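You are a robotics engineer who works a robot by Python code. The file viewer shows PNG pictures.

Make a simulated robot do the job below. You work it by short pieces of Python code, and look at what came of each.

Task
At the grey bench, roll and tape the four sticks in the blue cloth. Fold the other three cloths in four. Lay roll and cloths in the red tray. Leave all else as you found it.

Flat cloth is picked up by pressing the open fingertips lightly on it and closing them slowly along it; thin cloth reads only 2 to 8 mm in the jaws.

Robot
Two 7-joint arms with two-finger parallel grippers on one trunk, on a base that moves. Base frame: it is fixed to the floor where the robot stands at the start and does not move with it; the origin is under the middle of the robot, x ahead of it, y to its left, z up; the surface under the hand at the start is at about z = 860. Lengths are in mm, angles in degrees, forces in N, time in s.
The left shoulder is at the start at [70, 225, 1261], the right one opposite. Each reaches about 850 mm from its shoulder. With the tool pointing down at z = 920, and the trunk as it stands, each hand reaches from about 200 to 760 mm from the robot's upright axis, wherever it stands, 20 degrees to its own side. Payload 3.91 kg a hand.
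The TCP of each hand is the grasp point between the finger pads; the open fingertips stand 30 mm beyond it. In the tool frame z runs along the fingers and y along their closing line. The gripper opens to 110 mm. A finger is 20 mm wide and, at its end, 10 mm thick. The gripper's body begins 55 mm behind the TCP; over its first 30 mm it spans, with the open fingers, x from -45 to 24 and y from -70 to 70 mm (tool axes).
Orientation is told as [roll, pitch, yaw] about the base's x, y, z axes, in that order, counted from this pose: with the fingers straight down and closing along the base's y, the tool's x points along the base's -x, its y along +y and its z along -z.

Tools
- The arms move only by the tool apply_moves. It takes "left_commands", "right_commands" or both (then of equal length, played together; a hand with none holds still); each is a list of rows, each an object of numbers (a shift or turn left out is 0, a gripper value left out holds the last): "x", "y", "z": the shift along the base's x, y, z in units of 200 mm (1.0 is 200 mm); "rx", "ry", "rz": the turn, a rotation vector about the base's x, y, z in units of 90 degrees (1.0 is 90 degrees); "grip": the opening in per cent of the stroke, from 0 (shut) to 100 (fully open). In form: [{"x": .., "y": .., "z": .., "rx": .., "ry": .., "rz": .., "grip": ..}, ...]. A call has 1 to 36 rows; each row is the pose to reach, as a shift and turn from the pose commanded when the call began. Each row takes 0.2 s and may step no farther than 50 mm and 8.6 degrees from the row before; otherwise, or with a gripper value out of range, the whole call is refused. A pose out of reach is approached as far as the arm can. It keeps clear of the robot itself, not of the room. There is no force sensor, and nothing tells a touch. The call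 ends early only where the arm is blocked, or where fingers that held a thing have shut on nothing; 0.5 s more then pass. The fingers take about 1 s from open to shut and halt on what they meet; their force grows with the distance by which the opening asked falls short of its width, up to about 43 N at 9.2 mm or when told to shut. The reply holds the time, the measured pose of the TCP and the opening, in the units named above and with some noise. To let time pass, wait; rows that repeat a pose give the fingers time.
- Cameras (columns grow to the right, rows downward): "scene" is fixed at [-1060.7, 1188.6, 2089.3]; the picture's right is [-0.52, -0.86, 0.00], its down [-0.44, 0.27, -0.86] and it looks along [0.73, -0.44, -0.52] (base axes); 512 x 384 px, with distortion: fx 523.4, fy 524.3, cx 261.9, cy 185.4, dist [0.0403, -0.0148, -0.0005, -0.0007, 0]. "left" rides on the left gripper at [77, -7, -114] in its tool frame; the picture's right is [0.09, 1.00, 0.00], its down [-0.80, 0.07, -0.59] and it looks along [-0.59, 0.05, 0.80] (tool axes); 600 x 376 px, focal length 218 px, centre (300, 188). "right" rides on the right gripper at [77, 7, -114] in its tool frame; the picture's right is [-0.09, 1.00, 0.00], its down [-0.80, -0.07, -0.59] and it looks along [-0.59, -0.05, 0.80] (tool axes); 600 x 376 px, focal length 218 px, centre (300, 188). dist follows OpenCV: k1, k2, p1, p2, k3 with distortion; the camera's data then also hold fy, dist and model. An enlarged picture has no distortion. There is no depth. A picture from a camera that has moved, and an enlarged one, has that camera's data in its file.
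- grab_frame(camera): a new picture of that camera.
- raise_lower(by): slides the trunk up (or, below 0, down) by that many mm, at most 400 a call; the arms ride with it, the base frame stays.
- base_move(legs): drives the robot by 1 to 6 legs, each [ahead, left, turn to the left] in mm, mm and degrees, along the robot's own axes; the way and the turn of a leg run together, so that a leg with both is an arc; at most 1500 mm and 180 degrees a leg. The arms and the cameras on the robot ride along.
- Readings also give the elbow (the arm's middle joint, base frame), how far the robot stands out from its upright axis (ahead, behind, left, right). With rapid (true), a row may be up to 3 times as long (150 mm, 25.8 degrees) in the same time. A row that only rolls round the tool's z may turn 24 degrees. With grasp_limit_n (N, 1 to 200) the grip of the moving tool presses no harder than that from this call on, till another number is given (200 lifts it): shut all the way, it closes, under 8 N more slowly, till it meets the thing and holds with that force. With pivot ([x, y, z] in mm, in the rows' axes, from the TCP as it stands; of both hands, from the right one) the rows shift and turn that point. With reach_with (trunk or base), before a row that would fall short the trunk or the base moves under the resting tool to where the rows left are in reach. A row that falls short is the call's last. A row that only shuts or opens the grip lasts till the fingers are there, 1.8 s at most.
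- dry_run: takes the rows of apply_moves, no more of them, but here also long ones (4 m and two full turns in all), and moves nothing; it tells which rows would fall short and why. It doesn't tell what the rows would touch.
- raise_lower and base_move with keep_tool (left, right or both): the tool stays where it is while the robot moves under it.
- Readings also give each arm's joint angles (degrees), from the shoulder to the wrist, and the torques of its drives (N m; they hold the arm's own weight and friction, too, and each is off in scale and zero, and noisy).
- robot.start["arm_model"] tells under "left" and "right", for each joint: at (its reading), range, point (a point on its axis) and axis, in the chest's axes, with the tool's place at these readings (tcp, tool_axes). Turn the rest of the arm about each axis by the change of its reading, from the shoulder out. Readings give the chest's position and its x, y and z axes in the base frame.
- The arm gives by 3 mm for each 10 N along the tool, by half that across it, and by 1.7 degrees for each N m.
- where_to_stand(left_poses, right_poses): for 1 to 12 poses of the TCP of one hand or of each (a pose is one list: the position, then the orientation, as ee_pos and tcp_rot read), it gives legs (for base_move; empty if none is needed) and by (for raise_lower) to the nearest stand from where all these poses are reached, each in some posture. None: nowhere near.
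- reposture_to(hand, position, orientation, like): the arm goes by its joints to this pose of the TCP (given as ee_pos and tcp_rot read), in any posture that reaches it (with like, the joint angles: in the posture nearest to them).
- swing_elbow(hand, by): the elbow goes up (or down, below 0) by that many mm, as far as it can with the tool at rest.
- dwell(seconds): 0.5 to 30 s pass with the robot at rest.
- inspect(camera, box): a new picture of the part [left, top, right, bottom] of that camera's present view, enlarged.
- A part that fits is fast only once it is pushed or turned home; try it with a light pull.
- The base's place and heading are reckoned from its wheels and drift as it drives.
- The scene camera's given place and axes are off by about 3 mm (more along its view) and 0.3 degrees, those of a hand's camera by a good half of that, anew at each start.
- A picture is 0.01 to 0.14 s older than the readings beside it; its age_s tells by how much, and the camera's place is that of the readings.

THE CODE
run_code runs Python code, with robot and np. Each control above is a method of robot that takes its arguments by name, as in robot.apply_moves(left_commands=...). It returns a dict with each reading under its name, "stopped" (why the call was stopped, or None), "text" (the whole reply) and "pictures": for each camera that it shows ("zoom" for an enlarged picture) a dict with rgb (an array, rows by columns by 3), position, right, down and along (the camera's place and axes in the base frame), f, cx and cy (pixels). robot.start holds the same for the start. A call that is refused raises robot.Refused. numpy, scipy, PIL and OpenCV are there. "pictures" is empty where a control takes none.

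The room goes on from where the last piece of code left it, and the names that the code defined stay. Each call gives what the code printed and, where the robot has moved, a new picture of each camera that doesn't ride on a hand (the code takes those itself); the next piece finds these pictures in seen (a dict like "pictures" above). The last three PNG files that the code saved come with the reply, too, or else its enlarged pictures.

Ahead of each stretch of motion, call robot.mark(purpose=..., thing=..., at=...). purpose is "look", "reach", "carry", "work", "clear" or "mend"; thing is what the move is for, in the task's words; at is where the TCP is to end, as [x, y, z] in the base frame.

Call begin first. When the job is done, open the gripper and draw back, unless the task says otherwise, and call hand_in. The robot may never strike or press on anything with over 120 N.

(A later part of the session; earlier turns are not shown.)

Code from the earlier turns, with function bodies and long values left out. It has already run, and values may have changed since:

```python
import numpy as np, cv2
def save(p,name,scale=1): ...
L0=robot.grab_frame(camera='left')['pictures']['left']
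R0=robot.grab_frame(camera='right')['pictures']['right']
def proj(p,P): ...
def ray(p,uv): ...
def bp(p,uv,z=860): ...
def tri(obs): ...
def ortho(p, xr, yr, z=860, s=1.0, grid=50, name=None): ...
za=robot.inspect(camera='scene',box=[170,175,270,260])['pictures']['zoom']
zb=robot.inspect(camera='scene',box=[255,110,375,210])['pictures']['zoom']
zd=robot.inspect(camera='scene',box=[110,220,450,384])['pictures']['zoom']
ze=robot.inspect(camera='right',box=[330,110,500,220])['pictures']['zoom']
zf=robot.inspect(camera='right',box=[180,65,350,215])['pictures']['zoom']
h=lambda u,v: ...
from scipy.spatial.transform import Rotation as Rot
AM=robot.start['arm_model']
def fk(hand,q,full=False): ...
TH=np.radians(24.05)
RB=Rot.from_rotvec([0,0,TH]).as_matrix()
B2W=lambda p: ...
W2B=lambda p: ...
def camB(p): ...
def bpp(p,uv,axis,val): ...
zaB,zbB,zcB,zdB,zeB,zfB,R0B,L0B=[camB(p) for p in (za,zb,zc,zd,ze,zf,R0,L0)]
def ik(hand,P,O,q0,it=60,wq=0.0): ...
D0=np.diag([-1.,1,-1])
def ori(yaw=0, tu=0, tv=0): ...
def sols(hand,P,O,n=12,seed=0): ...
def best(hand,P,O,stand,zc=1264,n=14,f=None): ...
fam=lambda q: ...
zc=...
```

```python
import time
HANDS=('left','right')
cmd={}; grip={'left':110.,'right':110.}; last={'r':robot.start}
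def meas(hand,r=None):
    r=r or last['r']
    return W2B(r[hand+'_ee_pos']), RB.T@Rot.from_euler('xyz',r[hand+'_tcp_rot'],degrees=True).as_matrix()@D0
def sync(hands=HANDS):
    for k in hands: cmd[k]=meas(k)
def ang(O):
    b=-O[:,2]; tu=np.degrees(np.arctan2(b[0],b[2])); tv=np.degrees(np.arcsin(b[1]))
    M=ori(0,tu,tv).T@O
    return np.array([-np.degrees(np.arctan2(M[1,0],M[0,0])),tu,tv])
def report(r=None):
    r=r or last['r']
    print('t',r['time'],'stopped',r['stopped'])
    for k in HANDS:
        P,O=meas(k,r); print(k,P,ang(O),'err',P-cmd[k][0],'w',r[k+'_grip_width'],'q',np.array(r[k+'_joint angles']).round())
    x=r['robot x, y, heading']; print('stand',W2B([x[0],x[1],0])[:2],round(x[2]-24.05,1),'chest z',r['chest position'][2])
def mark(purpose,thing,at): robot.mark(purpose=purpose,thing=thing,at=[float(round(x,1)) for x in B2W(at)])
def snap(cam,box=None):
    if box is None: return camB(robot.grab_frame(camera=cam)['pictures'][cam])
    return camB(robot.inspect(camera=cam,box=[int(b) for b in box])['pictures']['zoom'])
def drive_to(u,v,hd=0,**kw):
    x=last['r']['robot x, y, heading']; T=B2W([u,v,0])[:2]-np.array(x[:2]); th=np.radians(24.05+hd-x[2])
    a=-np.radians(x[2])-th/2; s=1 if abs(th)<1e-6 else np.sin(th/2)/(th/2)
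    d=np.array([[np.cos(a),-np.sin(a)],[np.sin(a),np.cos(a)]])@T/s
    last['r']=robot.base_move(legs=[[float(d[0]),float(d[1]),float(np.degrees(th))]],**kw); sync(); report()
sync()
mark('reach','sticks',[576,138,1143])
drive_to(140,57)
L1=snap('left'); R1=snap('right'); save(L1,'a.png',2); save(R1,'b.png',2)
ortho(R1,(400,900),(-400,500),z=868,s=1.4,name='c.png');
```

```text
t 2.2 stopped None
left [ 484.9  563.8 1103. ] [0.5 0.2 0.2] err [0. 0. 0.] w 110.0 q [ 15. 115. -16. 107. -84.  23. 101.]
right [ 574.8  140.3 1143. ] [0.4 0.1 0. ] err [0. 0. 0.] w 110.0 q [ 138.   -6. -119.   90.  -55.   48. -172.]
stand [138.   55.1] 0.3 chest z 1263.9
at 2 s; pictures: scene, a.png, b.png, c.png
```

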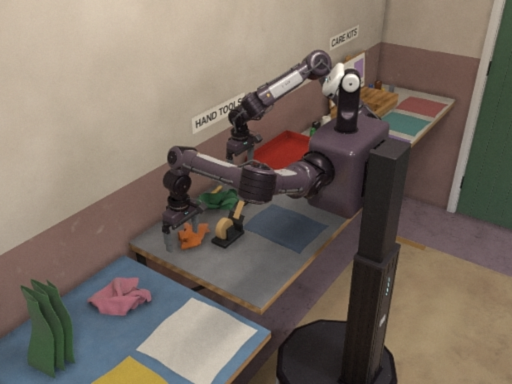

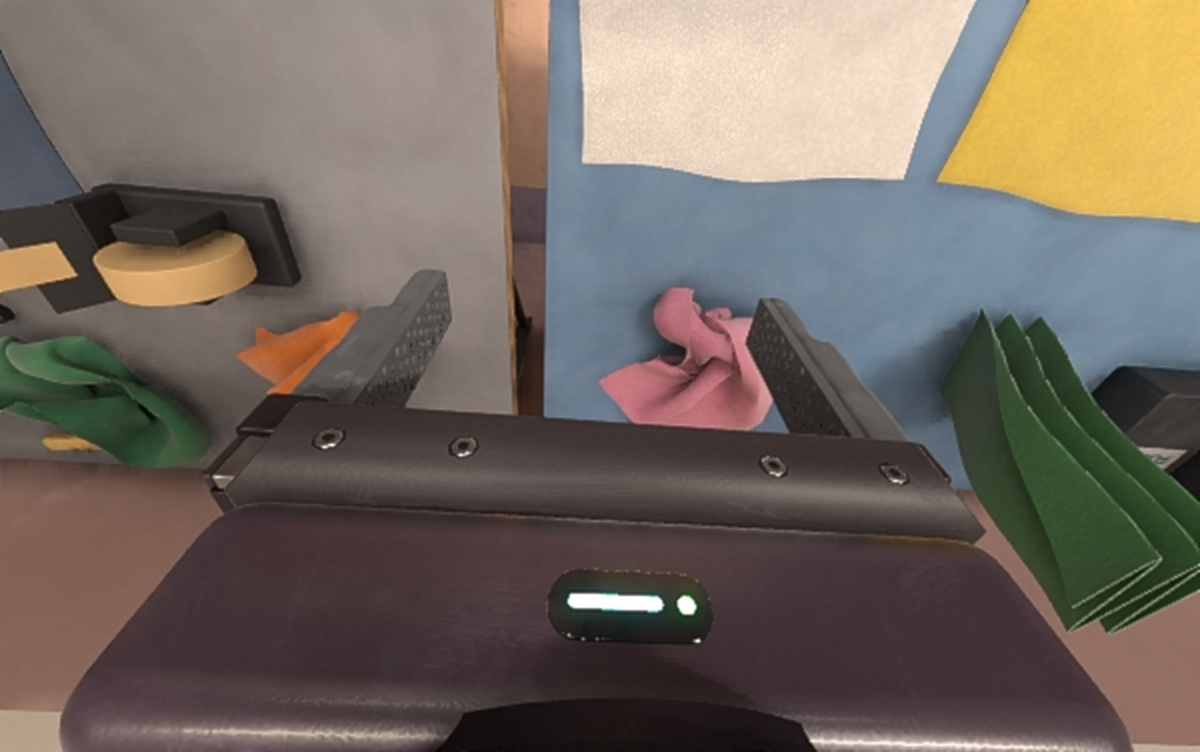

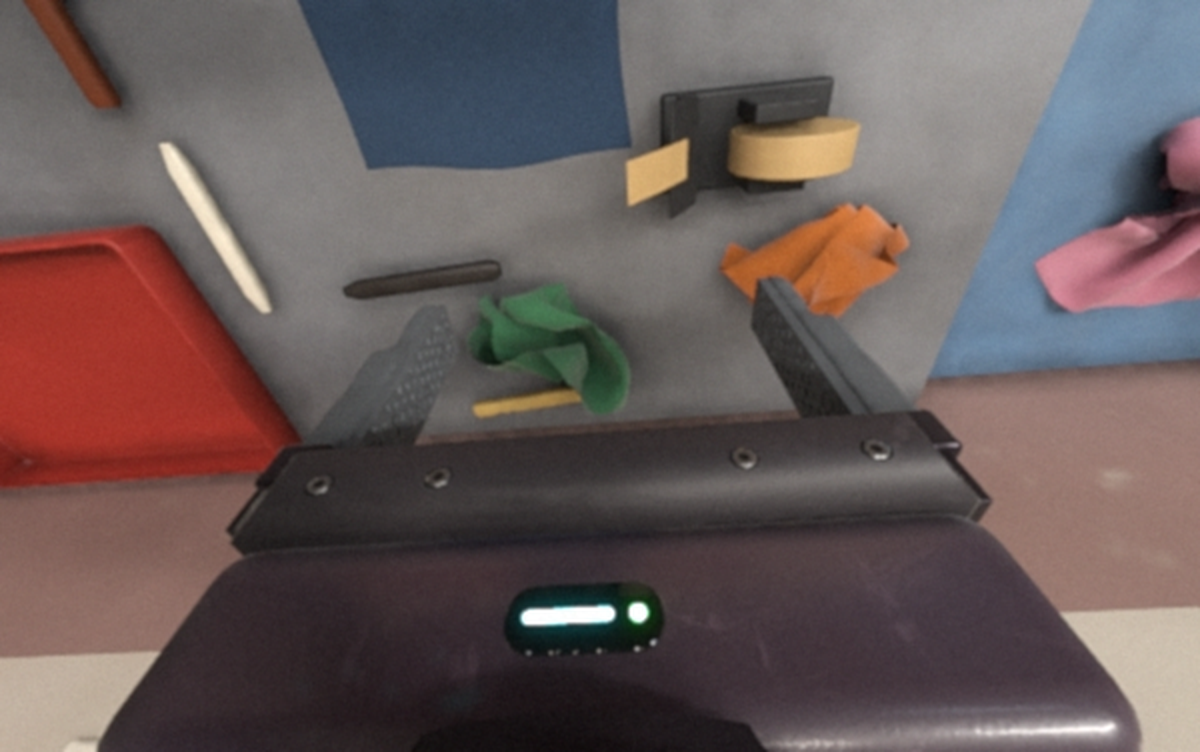

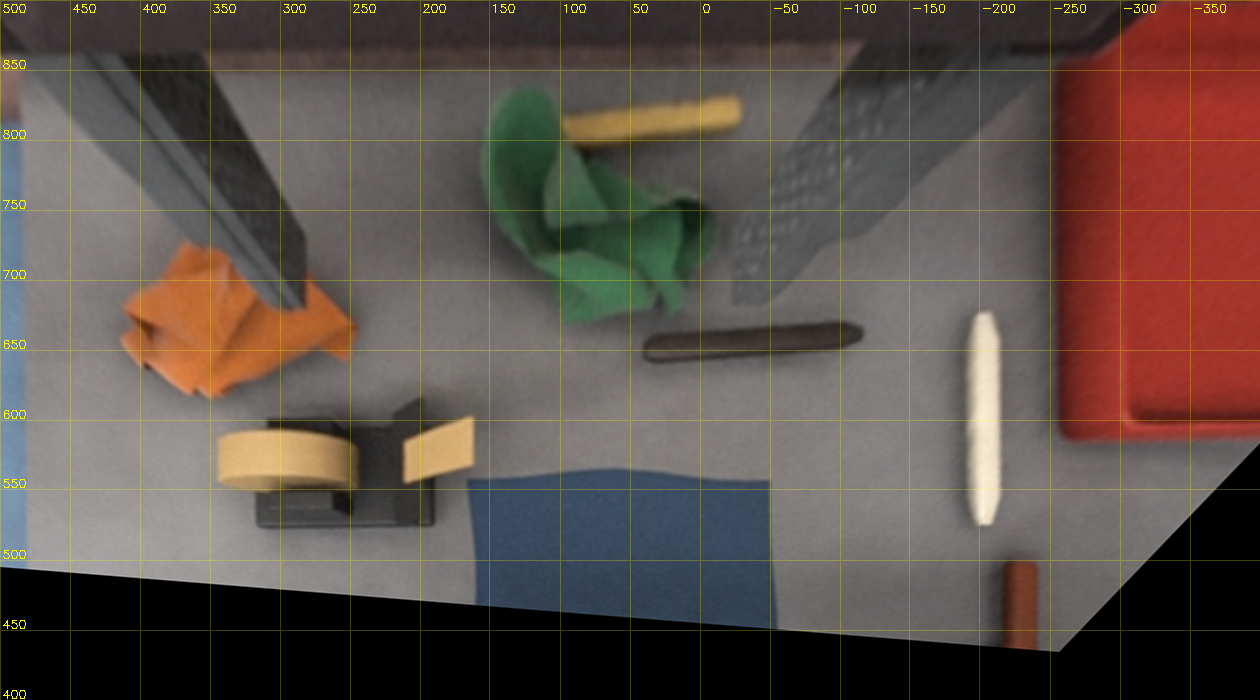

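```python
from scipy.spatial.transform import Slerp
ZT=860.5
def T(tip,yaw,tu=0,tv=0,g=None,v=None,r=0):
    O=ori(yaw,tu,tv); return dict(P=np.array(tip,float)-30*O[:,2],O=O,g=g,v=v,r=r)
def tipof(hand): P,O=cmd[hand]; return P+30*O[:,2]
def plan(hand,wps,n=None,ease=True,start=None):
    """dense path through waypoints (corner radius r), sampled into rows"""
    P0,O0=start[:2] if start else cmd[hand]; g0=start[2] if start else grip[hand]
    Ps=[P0];Os=[O0];gs=[g0];vs=[];rs=[0]
    for w in wps:
        Ps.append(w['P']);Os.append(w['O']);gs.append(gs[-1] if w['g'] is None else w['g']);vs.append(w['v'] or 44.);rs.append(w['r'])
    Ps=np.array(Ps); K=len(wps); R=Rot.from_matrix(np.array(Os)); sl=Slerp(np.arange(K+1),R)
    s=np.linspace(0,K,200*K+1); P=np.stack([np.interp(s,np.arange(K+1),Ps[:,i]) for i in range(3)],1)
    for k in range(1,K):
        if rs[k]>0:
            la=np.linalg.norm(Ps[k]-Ps[k-1]); lb=np.linalg.norm(Ps[k+1]-Ps[k])
            if la<1e-6 or lb<1e-6: continue
            a=min(.5,rs[k]/la); b=min(.5,rs[k]/lb); A=Ps[k]+a*(Ps[k-1]-Ps[k]); Bq=Ps[k]+b*(Ps[k+1]-Ps[k])
            m=(s>=k-a)&(s<=k+b); t=np.where(s[m]<k,.5*(s[m]-(k-a))/a,.5+.5*(s[m]-k)/b)[:,None]
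            P[m]=(1-t)**2*A+2*t*(1-t)*Ps[k]+t**2*Bq
    Q=sl(s); G=np.interp(s,np.arange(K+1),gs)
    seg=np.minimum((s[:-1]+1e-9).astype(int),K-1)
    c=np.maximum.reduce([np.linalg.norm(np.diff(P,axis=0),axis=1)/np.array(vs)[seg],np.degrees((Q[1:]*Q[:-1].inv()).magnitude())/8.0,np.abs(np.diff(G))/22.])+1e-9
    C=np.r_[0,np.cumsum(c)]; N=max(1,int(np.ceil(C[-1]+(0.9 if ease and C[-1]>1 else 0))))
    if n: N=max(N,n)
    w=np.ones(N)
    if ease and N>2: w[0]=.6; w[-1]=.5
    cs=np.cumsum(w)/w.sum()*C[-1]; ss=np.clip(np.interp(cs,C,s),0,K)
    return [(np.array([np.interp(x,s,P[:,i]) for i in range(3)]),sl(x).as_matrix(),float(np.interp(x,s,G))) for x in ss]
def torows(hand,seq,base=None):
    P0,O0=base or cmd[hand]; out=[]
    for P,O,g in seq:
        d=B2W(P-P0)/200; rv=B2W(Rot.from_matrix(O@O0.T).as_rotvec(degrees=True))/90
        out.append(dict(x=float(d[0]),y=float(d[1]),z=float(d[2]),rx=float(rv[0]),ry=float(rv[1]),rz=float(rv[2]),grip=float(np.clip(g/1.1,0,100))))
    return out
def pad(seqs):
    n=max(len(s) for s in seqs.values()); return {k:list(s)+[s[-1]]*(n-len(s)) for k,s in seqs.items()},n
def dry(**seqs):
    seqs,n=pad(seqs); idx=np.unique(np.linspace(0,n-1,min(n,36)).round().astype(int))
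    r=robot.dry_run(**{k+'_commands':torows(k,[s[i] for i in idx]) for k,s in seqs.items()}); print(n,'rows:',r['text'][:900]); return r
def run(quiet=False,kw={},**seqs):
    seqs,n=pad(seqs); m=int(np.ceil(n/36)); cuts=np.linspace(0,n,m+1).round().astype(int)
    for a,b in zip(cuts[:-1],cuts[1:]):
        r=robot.apply_moves(**{k+'_commands':torows(k,s[a:b]) for k,s in seqs.items()},**kw); last['r']=r
        for k,s in seqs.items(): cmd[k]=s[b-1][:2]; grip[k]=s[b-1][2]
        if r['stopped'] or 'short' in r['text']:
            print('!!',r['text'][:700]); report(); sync(tuple(seqs)); raise RuntimeError('stopped')
    if not quiet: report()
    return r
def both(lw,rw,**k):
    n=max(len(plan('left',lw,**k)),len(plan('right',rw,**k)))
    return dict(left=plan('left',lw,n=n,**k),right=plan('right',rw,n=n,**k))
def hold(seq,n=1,g=None): return seq+[(seq[-1][0],seq[-1][1],seq[-1][2] if g is None else g)]*n
def here(hand,g=None): return [(cmd[hand][0],cmd[hand][1],grip[hand] if g is None else g)]
seq=plan('right',[T([780,12,945],-83,-12,0,g=50)])
dry(right=plan('right',[T([780,12,945],-83,-12,0,g=50),T([800,12,868],-83,-12)]))
mark('reach','yellow stick',[795,12,897])
r=run(right=seq); print(r['text'])
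R2=snap('right'); save(R2,'a.png',2); ortho(R2,(640,900),(-150,200),z=868,s=3,grid=20,name='b.png');
```

```text
14 rows: every row is in reach
t 5.7 stopped None
left [ 485.4  564.  1102.8] [0.5 0.2 0.2] err [ 0.5  0.2 -0.2] w 110.0 q [ 16. 115. -16. 107. -84.  23. 101.]
right [772.7  10.5 974.1] [-83.2 -11.8   0.1] err [-1.1 -1.5 -0.2] w 49.9 q [ 104.    4. -126.   63.  -58.   18. -123.]
stand [138.  55.] 0.3 chest z 1263.8
time: 5.7
left_ee_pos: [213.4, 712.9, 1102.8]
left_tcp_rot: [-0.2, 0.2, 24.5]
left_grip_width: 110.0
left_joint angles: [15.6, 114.7, -16.2, 106.7, -83.7, 23.1, 101.1]
left_joint torques: [6.15, 9.24, 10.39, -4.45, -0.06, 0.02, -0.02]
left_elbow: [-51.0, 586.0, 1382.0]
right_ee_pos: [701.3, 324.5, 974.1]
right_tcp_rot: [11.7, -1.5, -59.3]
right_grip_width: 49.9
right_joint angles: [104.5, 3.6, -126.3, 62.8, -58.1, 17.9, -122.9]
right_joint torques: [20.98, 1.57, 5.09, -5.34, 0.33, -0.1, 0.03]
right_elbow: [530.0, 50.9, 1325.0]
right joints allow a turn about the tool's z of: [320.0, -60.0]
trunk travel left (down, up): [-756.0, 184.0]
robot x, y, heading: [103.6, 106.5, 24.4]
stands out: [680.0, 260.0, 580.0, 300.0]
chest position: [107.6, 111.9, 1263.8]
chest axes: [[0.9104, 0.4136, -0.0036], [-0.4136, 0.9104, -0.0018], [0.0025, 0.0031, 1.0]]
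at 6 s; pictures: scene, a.png, b.png
```

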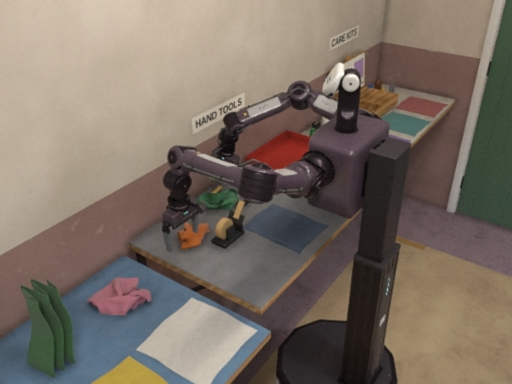

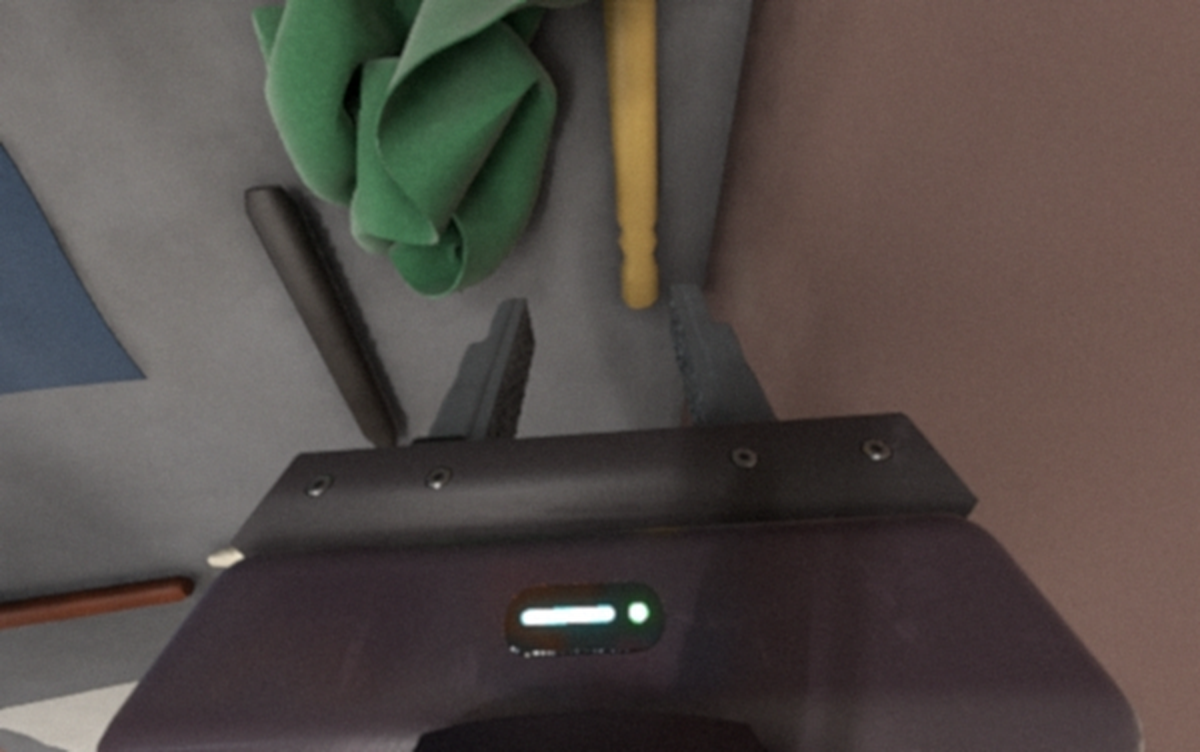

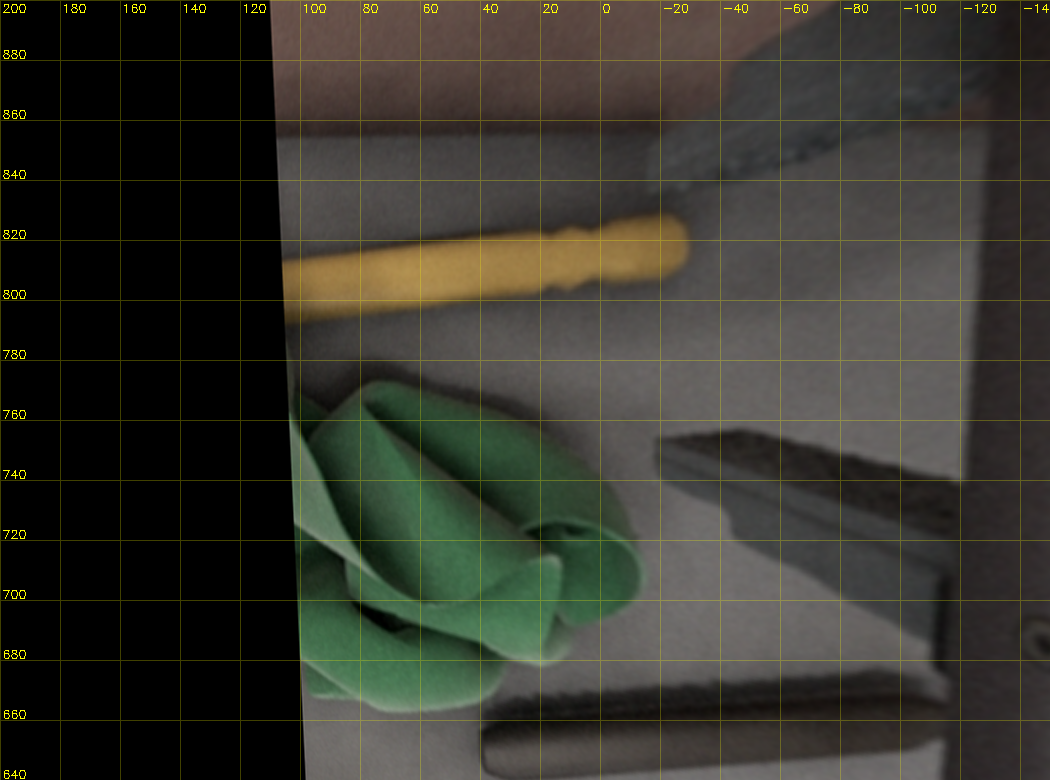

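```python
print(tri([(R2,h(146,378)),(R1,h(367,168))]))
print('yellow end',tri([(R2,h(640,305)),(R1,h(475,411))]))
print('black butt',tri([(R2,h(263,190)),(R1,h(499,269))]))
def camT(p,hand):
    P,O=meas(hand); q=dict(p); q['position']=O.T@(p['position']-P)
    for k in ('right','down','along'): q[k]=O.T@p[k]
    return q
R2T=camT(R2,'right')
print('rail',bpp(R2T,h(975,498),0,24),bpp(R2T,h(228,548),0,24),bpp(R2T,h(903,414),0,24),bpp(R2T,h(300,454),0,24))
print('tips',[bpp(R2T,h(*p),2,30) for p in [(527,299),(501,300),(535,345),(670,286),(700,285)]])
print('step',[bpp(R2T,h(*p),0,10) for p in [(490,338),(470,345),(430,436),(712,322),(730,323),(776,420)]])
print('wall',bp(R2,h(750,10),ZT),bp(R2,h(708,280),ZT))
Ry=snap('right',[200,0,440,150]); save(Ry,'a.png',2)
```

```text
(array([557.1, -53.8, 860.6]), [array([-0. , -0.1]), array([-0.1,  0. ])])
yellow end (array([817. , -25. , 872.9]), [array([0. , 0.1]), array([ 0., -0.])])
black butt (array([649.9,  38.9, 869. ]), [array([-0.1, -0.5]), array([-0.2,  0. ])])
rail [ 24.   53.7 -75. ] [ 24.  -53.7 -76.9] [ 24.   53.5 -57.4] [ 24.  -53.5 -58. ]
tips [array([  9. , -26.6,  30. ]), array([  9.4, -36. ,  30. ]), array([-10.7, -27.1,  30. ]), array([ 9.6, 25. , 30. ]), array([ 9.1, 35.6, 30. ])]
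step [array([ 10. , -34.2,   2.5]), array([ 10. , -39.7,  -0.8]), array([ 10. , -39.5, -40.3]), array([10. , 34.1,  2.1]), array([10. , 39.1,  0.7]), array([ 10. ,  39.1, -42.2])]
wall [857.6 105.3 860.5] [862.  -18.  860.5]
at 6 s; pictures: a.png
```

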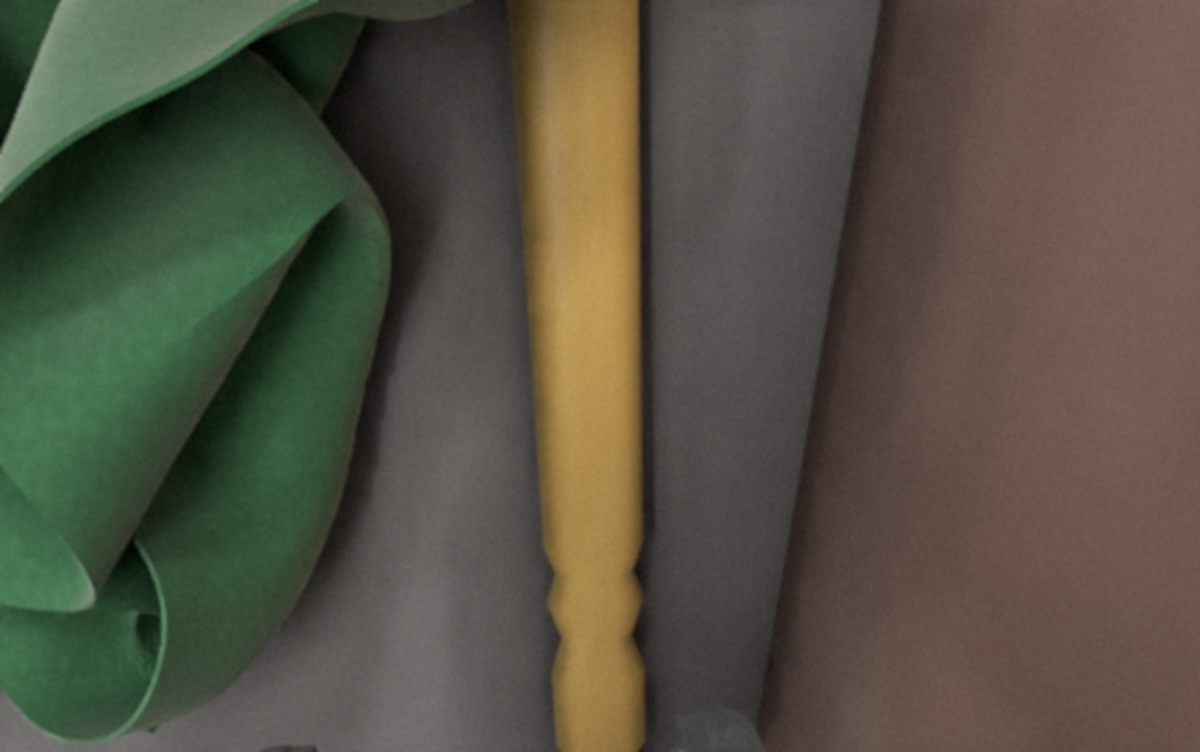

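```python
ZT=860.0
mark('reach','yellow stick',[805,38,895])
seq=plan('right',[T([809,38,900],-83,-10,0,g=42,r=20),T([810.5,38,867.3],-83,-10,0,g=40,v=25)])
seq+=[(T([811,38,866],-83,-10)['P'],ori(-83,-10),26.)]
seq=hold(seq,1,g=0)
run(right=seq,kw=dict(grasp_limit_n=20))
w=last['r']['right_grip_width']
if 14<w<24:
    mark('carry','yellow stick',[394,46,930])
    seq=plan('right',[T([812,0,880],-83,-10,v=25,r=15),T([790,-20,965],-85,-8,r=40),T([480,40,960],-90,0,r=60),T([394,46,905],-90,0)])
    dry(right=seq); run(right=seq)
R3=snap('right'); save(R3,'a.png',2); ortho(R3,(230,600),(-120,220),z=861,s=2.5,grid=20,name='b.png');
```

```text
t 8.5 stopped None
left [ 485.5  563.9 1102.9] [0.5 0.2 0.2] err [ 0.6  0.1 -0.1] w 110.0 q [ 16. 115. -16. 107. -84.  23. 101.]
right [805.6  36.9 895. ] [-83.1  -9.9   0. ] err [-0.2 -1.1 -0.5] w 19.3 q [  88.  -13. -134.   28.  -56.   28. -132.]
stand [138.  55.] 0.3 chest z 1263.5
14 rows: every row is in reach
t 12.4 stopped None
left [ 485.4  564.  1102.8] [0.5 0.2 0.2] err [ 0.5  0.2 -0.2] w 110.0 q [ 15. 115. -16. 106. -84.  23. 101.]
right [393.8  44.6 934.5] [-89.9  -0.1  -0. ] err [-0.2 -1.4 -0.5] w 19.1 q [ 100.    9. -112.  129.  -68.   -5.  -63.]
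stand [138.  55.] 0.3 chest z 1263.8
at 12 s; pictures: scene, a.png, b.png
```

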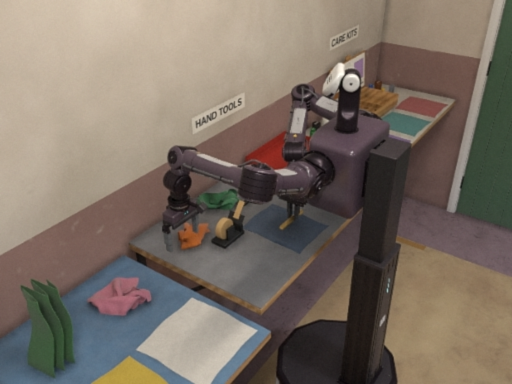

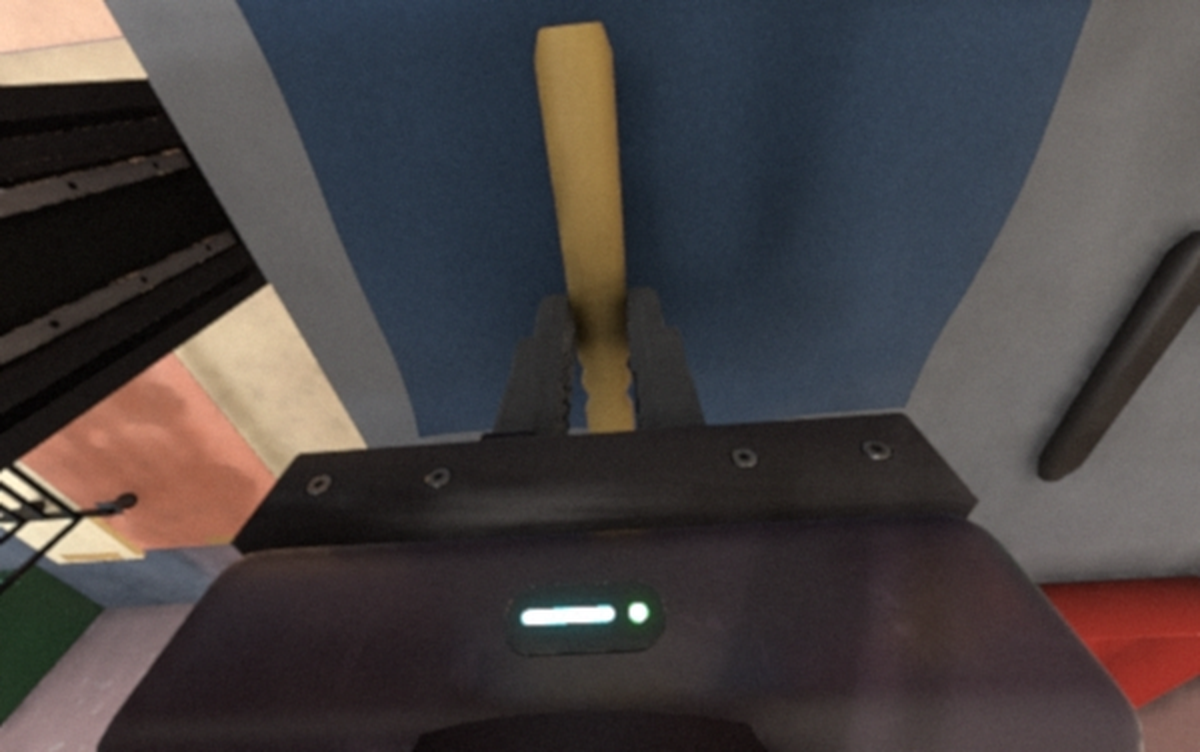

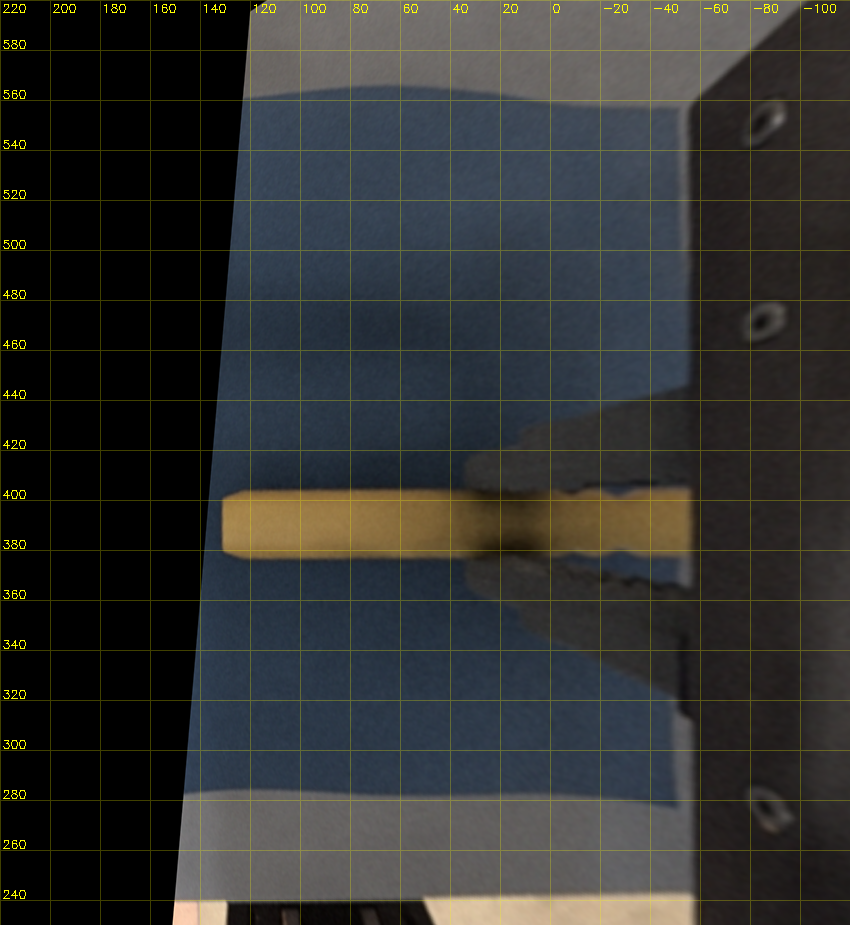

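```python
mark('carry','yellow stick',[394,45,896])
seq=plan('right',[T([394,45,866.3],-90,0,v=25)]); seq=hold(seq,1,g=34); seq=hold(seq,1)
run(right=seq,quiet=True)
mark('reach','black stick',[656,-37,894])
seq=plan('right',[T([394,45,915],-90,r=25,v=30),T([656,-37,925],-85.6,r=35,g=38),T([656,-37,864],-85.6,v=28)])
seq=hold(seq,1,g=0)
run(right=seq)
w=last['r']['right_grip_width']
if 12<w<24:
    mark('carry','black stick',[436,55,925])
    seq=plan('right',[T([654,-35,925],-86,v=30,r=35),T([450,50,925],-90,r=25),T([436,55,895],-90)])
    run(right=seq)
R4=snap('right'); save(R4,'a.png',2); ortho(R4,(300,520),(-80,180),z=870,s=3,grid=20,name='b.png');
```

```text
t 18.3 stopped None
left [ 485.4  564.  1102.9] [0.5 0.2 0.2] err [ 0.5  0.2 -0.1] w 110.0 q [ 16. 115. -16. 107. -84.  23. 101.]
right [656.2 -37.9 893.3] [-85.7   0.3   0.1] err [ 0.2 -0.9 -0.7] w 18.9 q [  99.   17. -124.   84.  -59.   12. -117.]
stand [138.  55.] 0.3 chest z 1264.2
t 20.6 stopped None
left [ 485.6  563.6 1102.9] [0.5 0.2 0.2] err [ 0.8 -0.2 -0.1] w 110.0 q [ 15. 115. -16. 107. -84.  23. 101.]
right [435.8  53.6 924.3] [-90.1  -0.   -0.1] err [-0.2 -1.4 -0.7] w 18.9 q [ 100.   10. -114.  121.  -66.   -3.  -71.]
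stand [138.  55.] 0.3 chest z 1264.0
at 21 s; pictures: scene, a.png, b.png
```

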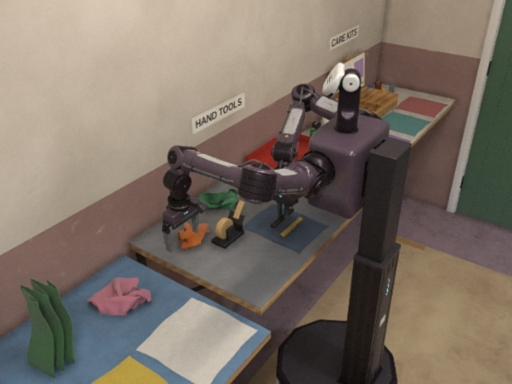

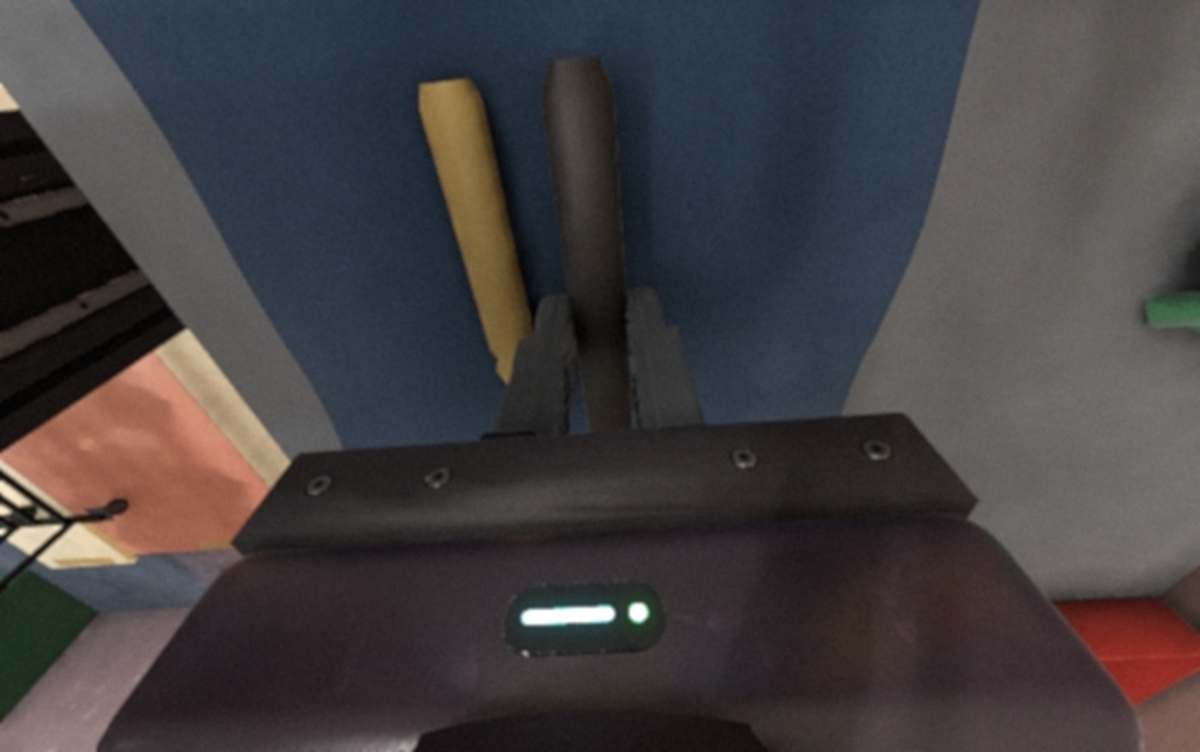

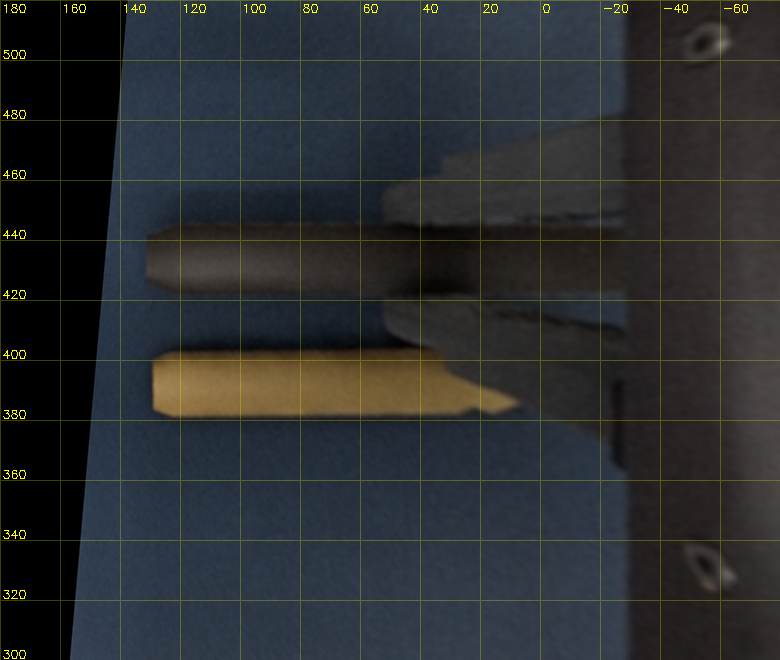

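```python
mark('carry','black stick',[435,54,895])
seq=plan('right',[T([435,54,865.6],-90,0,v=22)]); seq=hold(seq,1,g=30); seq=hold(seq,1)
run(right=seq,quiet=True)
mark('reach','red stick',[424,-228,894])
seq=plan('right',[T([435,54,905],-90,r=20,v=30),T([424,-228,925],-181.3,r=30,g=42),T([424,-228,864.3],-181.3,v=28)])
seq=hold(seq,1,g=0)
dry(right=seq); run(right=seq)
w=last['r']['right_grip_width']
if 12<w<24:
    mark('carry','red stick',[414.5,55,935])
    seq=plan('right',[T([424,-226,915],-181,v=30,r=30),T([414.5,55,903],-90)])
    run(right=seq)
R5=snap('right'); save(R5,'a.png',2); ortho(R5,(300,520),(-80,180),z=870,s=3,grid=20,name='b.png');
```

```text
17 rows: every row is in reach
t 27.4 stopped None
left [ 485.3  563.5 1103. ] [0.5 0.2 0.2] err [ 0.4 -0.3  0. ] w 110.0 q [ 15. 114. -16. 106. -84.  23. 101.]
right [ 423.8 -229.7  893.8] [178.7   0.3  -0.1] err [-0.2 -1.7 -0.5] w 18.8 q [  96.   80. -124.  134.  -69.  -18.  -38.]
stand [138.  55.] 0.3 chest z 1264.6
t 30.7 stopped None
left [ 485.3  563.8 1103. ] [0.5 0.2 0.2] err [ 0.4 -0.1  0. ] w 110.0 q [ 15. 115. -16. 107. -84.  23. 101.]
right [414.3  54.3 932.8] [-90.   -0.1   0. ] err [-0.2 -0.7 -0.2] w 18.8 q [  99.    9. -111.  124.  -69.   -4.  -67.]
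stand [138.  55.] 0.3 chest z 1264.0
at 31 s; pictures: scene, a.png, b.png
```

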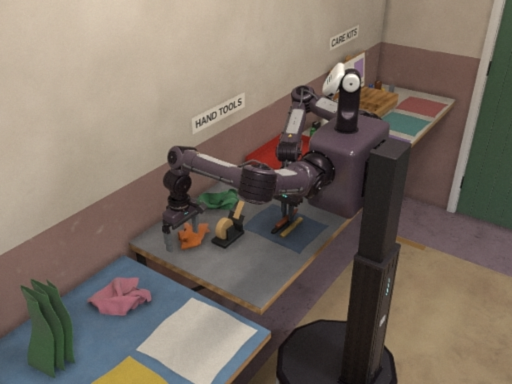

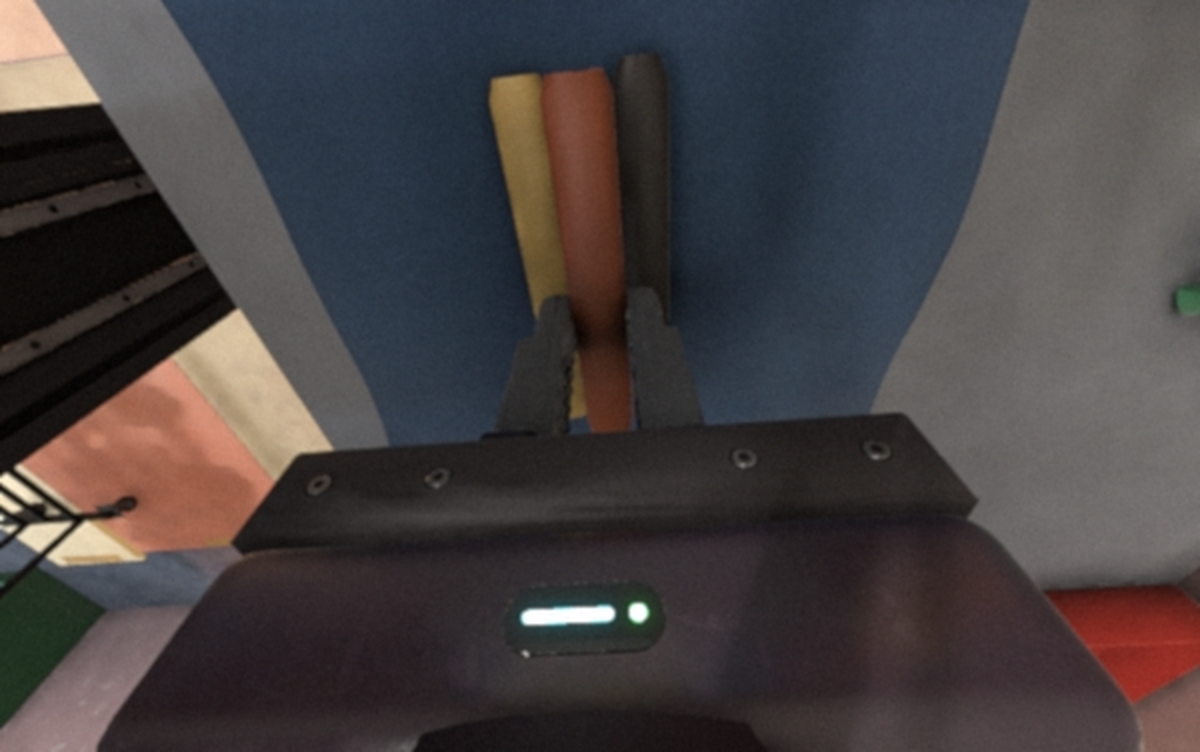

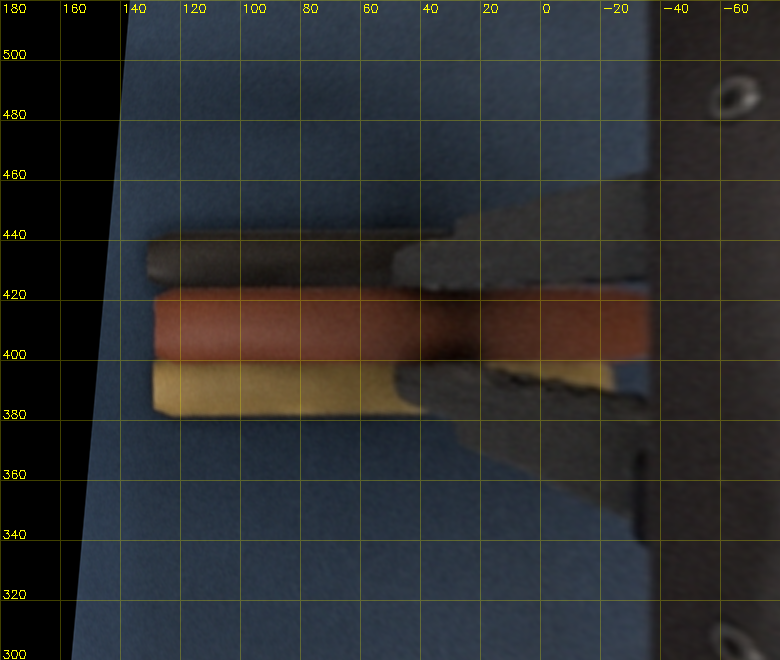

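```python
mark('carry','red stick',[414.5,55,912])
seq=plan('right',[T([414.5,55,882.3],-90,0,v=20)]); seq=hold(seq,1,g=28); seq=hold(seq,1)
run(right=seq,quiet=True)
mark('reach','white stick',[600,-202,894])
seq=plan('right',[T([414.5,55,910],-90,r=20,v=30),T([600,-202,930],-180,r=30,g=40),T([600,-202,864.3],-180,v=28)])
seq=hold(seq,1,g=0)
dry(right=seq); run(right=seq)
w=last['r']['right_grip_width']
if 12<w<24:
    mark('carry','white stick',[404,55,945])
    seq=plan('right',[T([598,-200,935],-181,v=30,r=30),T([404,55,915],-270)])
    dry(right=seq); run(right=seq)
R6=snap('right'); save(R6,'a.png',2); ortho(R6,(300,520),(-80,180),z=870,s=3,grid=20,name='b.png');
```

```text
17 rows: every row is in reach
t 37.5 stopped None
left [ 485.5  563.7 1102.9] [0.5 0.2 0.2] err [ 0.6 -0.2 -0.1] w 110.0 q [ 16. 115. -16. 106. -84.  23. 101.]
right [ 599.7 -203.1  893.8] [-179.9    0.    -0.2] err [-0.3 -1.1 -0.5] w 16.6 q [  96.   52. -118.  102.  -66.   -1.  -41.]
stand [138.  55.] 0.3 chest z 1263.6
15 rows: every row is in reach
t 41.1 stopped None
left [ 485.5  563.7 1102.8] [0.5 0.2 0.2] err [ 0.6 -0.2 -0.2] w 110.0 q [ 15. 115. -16. 107. -84.  23. 101.]
right [404.   54.6 944.3] [89.7  0.2  0.1] err [ 0.  -0.4 -0.7] w 16.6 q [ 100.    9. -109.  126.  -70.   -2.  116.]
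stand [138.  55.] 0.3 chest z 1264.1
at 41 s; pictures: scene, a.png, b.png
```

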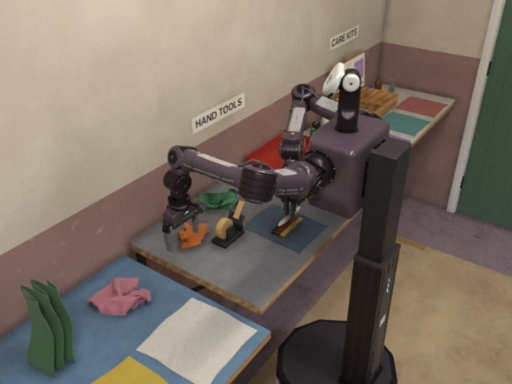

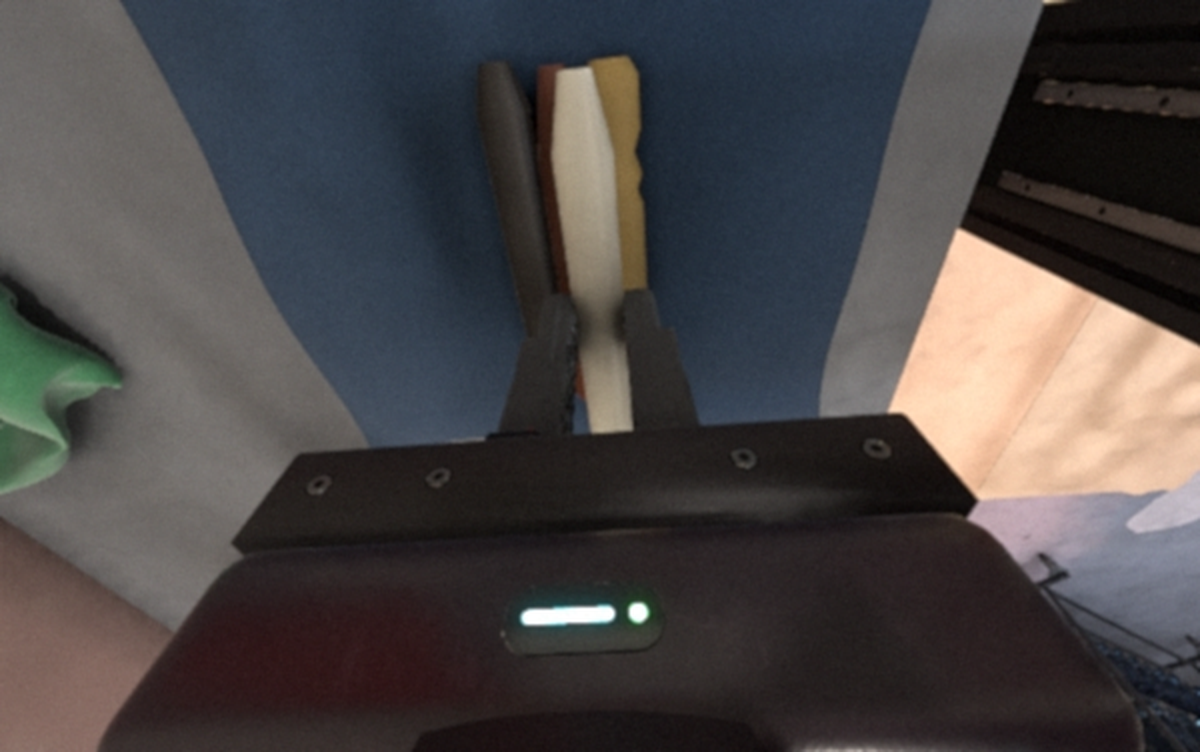

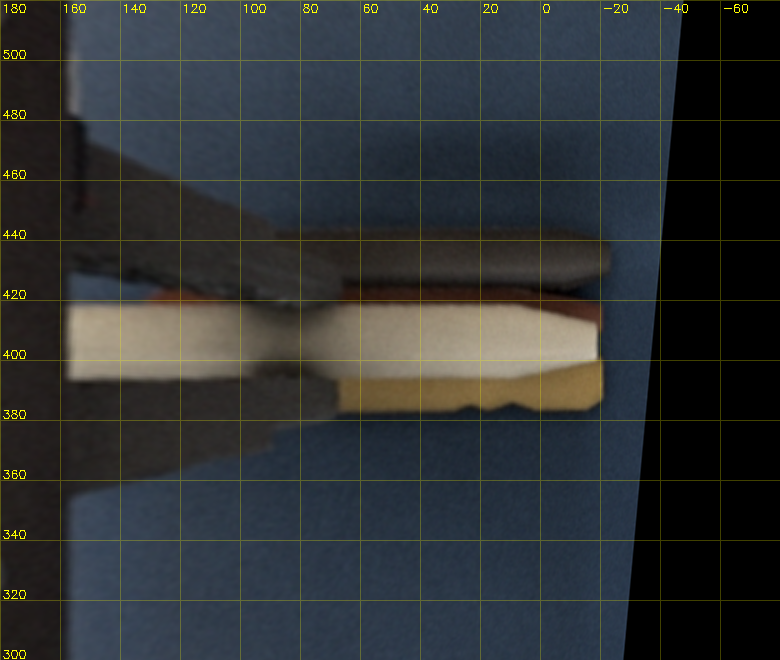

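```python
mark('carry','white stick',[404,55,912])
seq=plan('right',[T([403.6,55,882.6],90,0,v=20)]); seq=hold(seq,1,g=27); seq=hold(seq,1)
run(right=seq,quiet=True)
mark('clear','sticks',[324,55,982])
last['r']=robot.raise_lower(by=70); sync()
drive_to(55,55)
R7=snap('right'); save(R7,'a.png',2); ortho(R7,(230,600),(-120,220),z=861,s=2.5,grid=20,name='b.png');
for dv in (62,55,50):
    s=both([T([300,54+dv,900],-90,g=28)],[T([300,54-dv,900],90,g=28)])
    print(dv); dry(**s)
```

```text
t 46.0 stopped None
left [ 405.1  562.7 1172.3] [0.2 0.1 0.3] err [0. 0. 0.] w 110.0 q [ 15. 114. -16. 107. -84.  23. 101.]
right [320.3  53.5 981.7] [89.6 -0.2  0. ] err [0. 0. 0.] w 26.6 q [  96.    7. -114.  124.  -67.   -8.  114.]
stand [56.8 54.4] -0.1 chest z 1334.8
62
13 rows: left hand would fall short: row 10, 11, 12, 13 (row 10: joint 1, 2 at its end (1 is at the shoulder); short by 6.0 mm and 1.0 degrees; the last pose is in reach with the trunk moved by -400.0 mm; with reach_with the robot looks for a place from which the rows are in reach)
55
13 rows: left hand would fall short: row 10, 11, 12, 13 (row 10: joint 1, 2 at its end (1 is at the shoulder); short by 11.0 mm and 2.0 degrees; the last pose is in reach with the trunk moved by -400.0 mm; with reach_with the robot looks for a place from which the rows are in reach)
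50
13 rows: left hand would fall short: row 10, 11, 12, 13 (row 10: joint 1, 2 at its end (1 is at the shoulder); short by 13.0 mm and 2.0 degrees; the last pose is in reach with the trunk moved by -400.0 mm; with reach_with the robot looks for a place from which the rows are in reach)
at 46 s; pictures: scene, a.png, b.png
```

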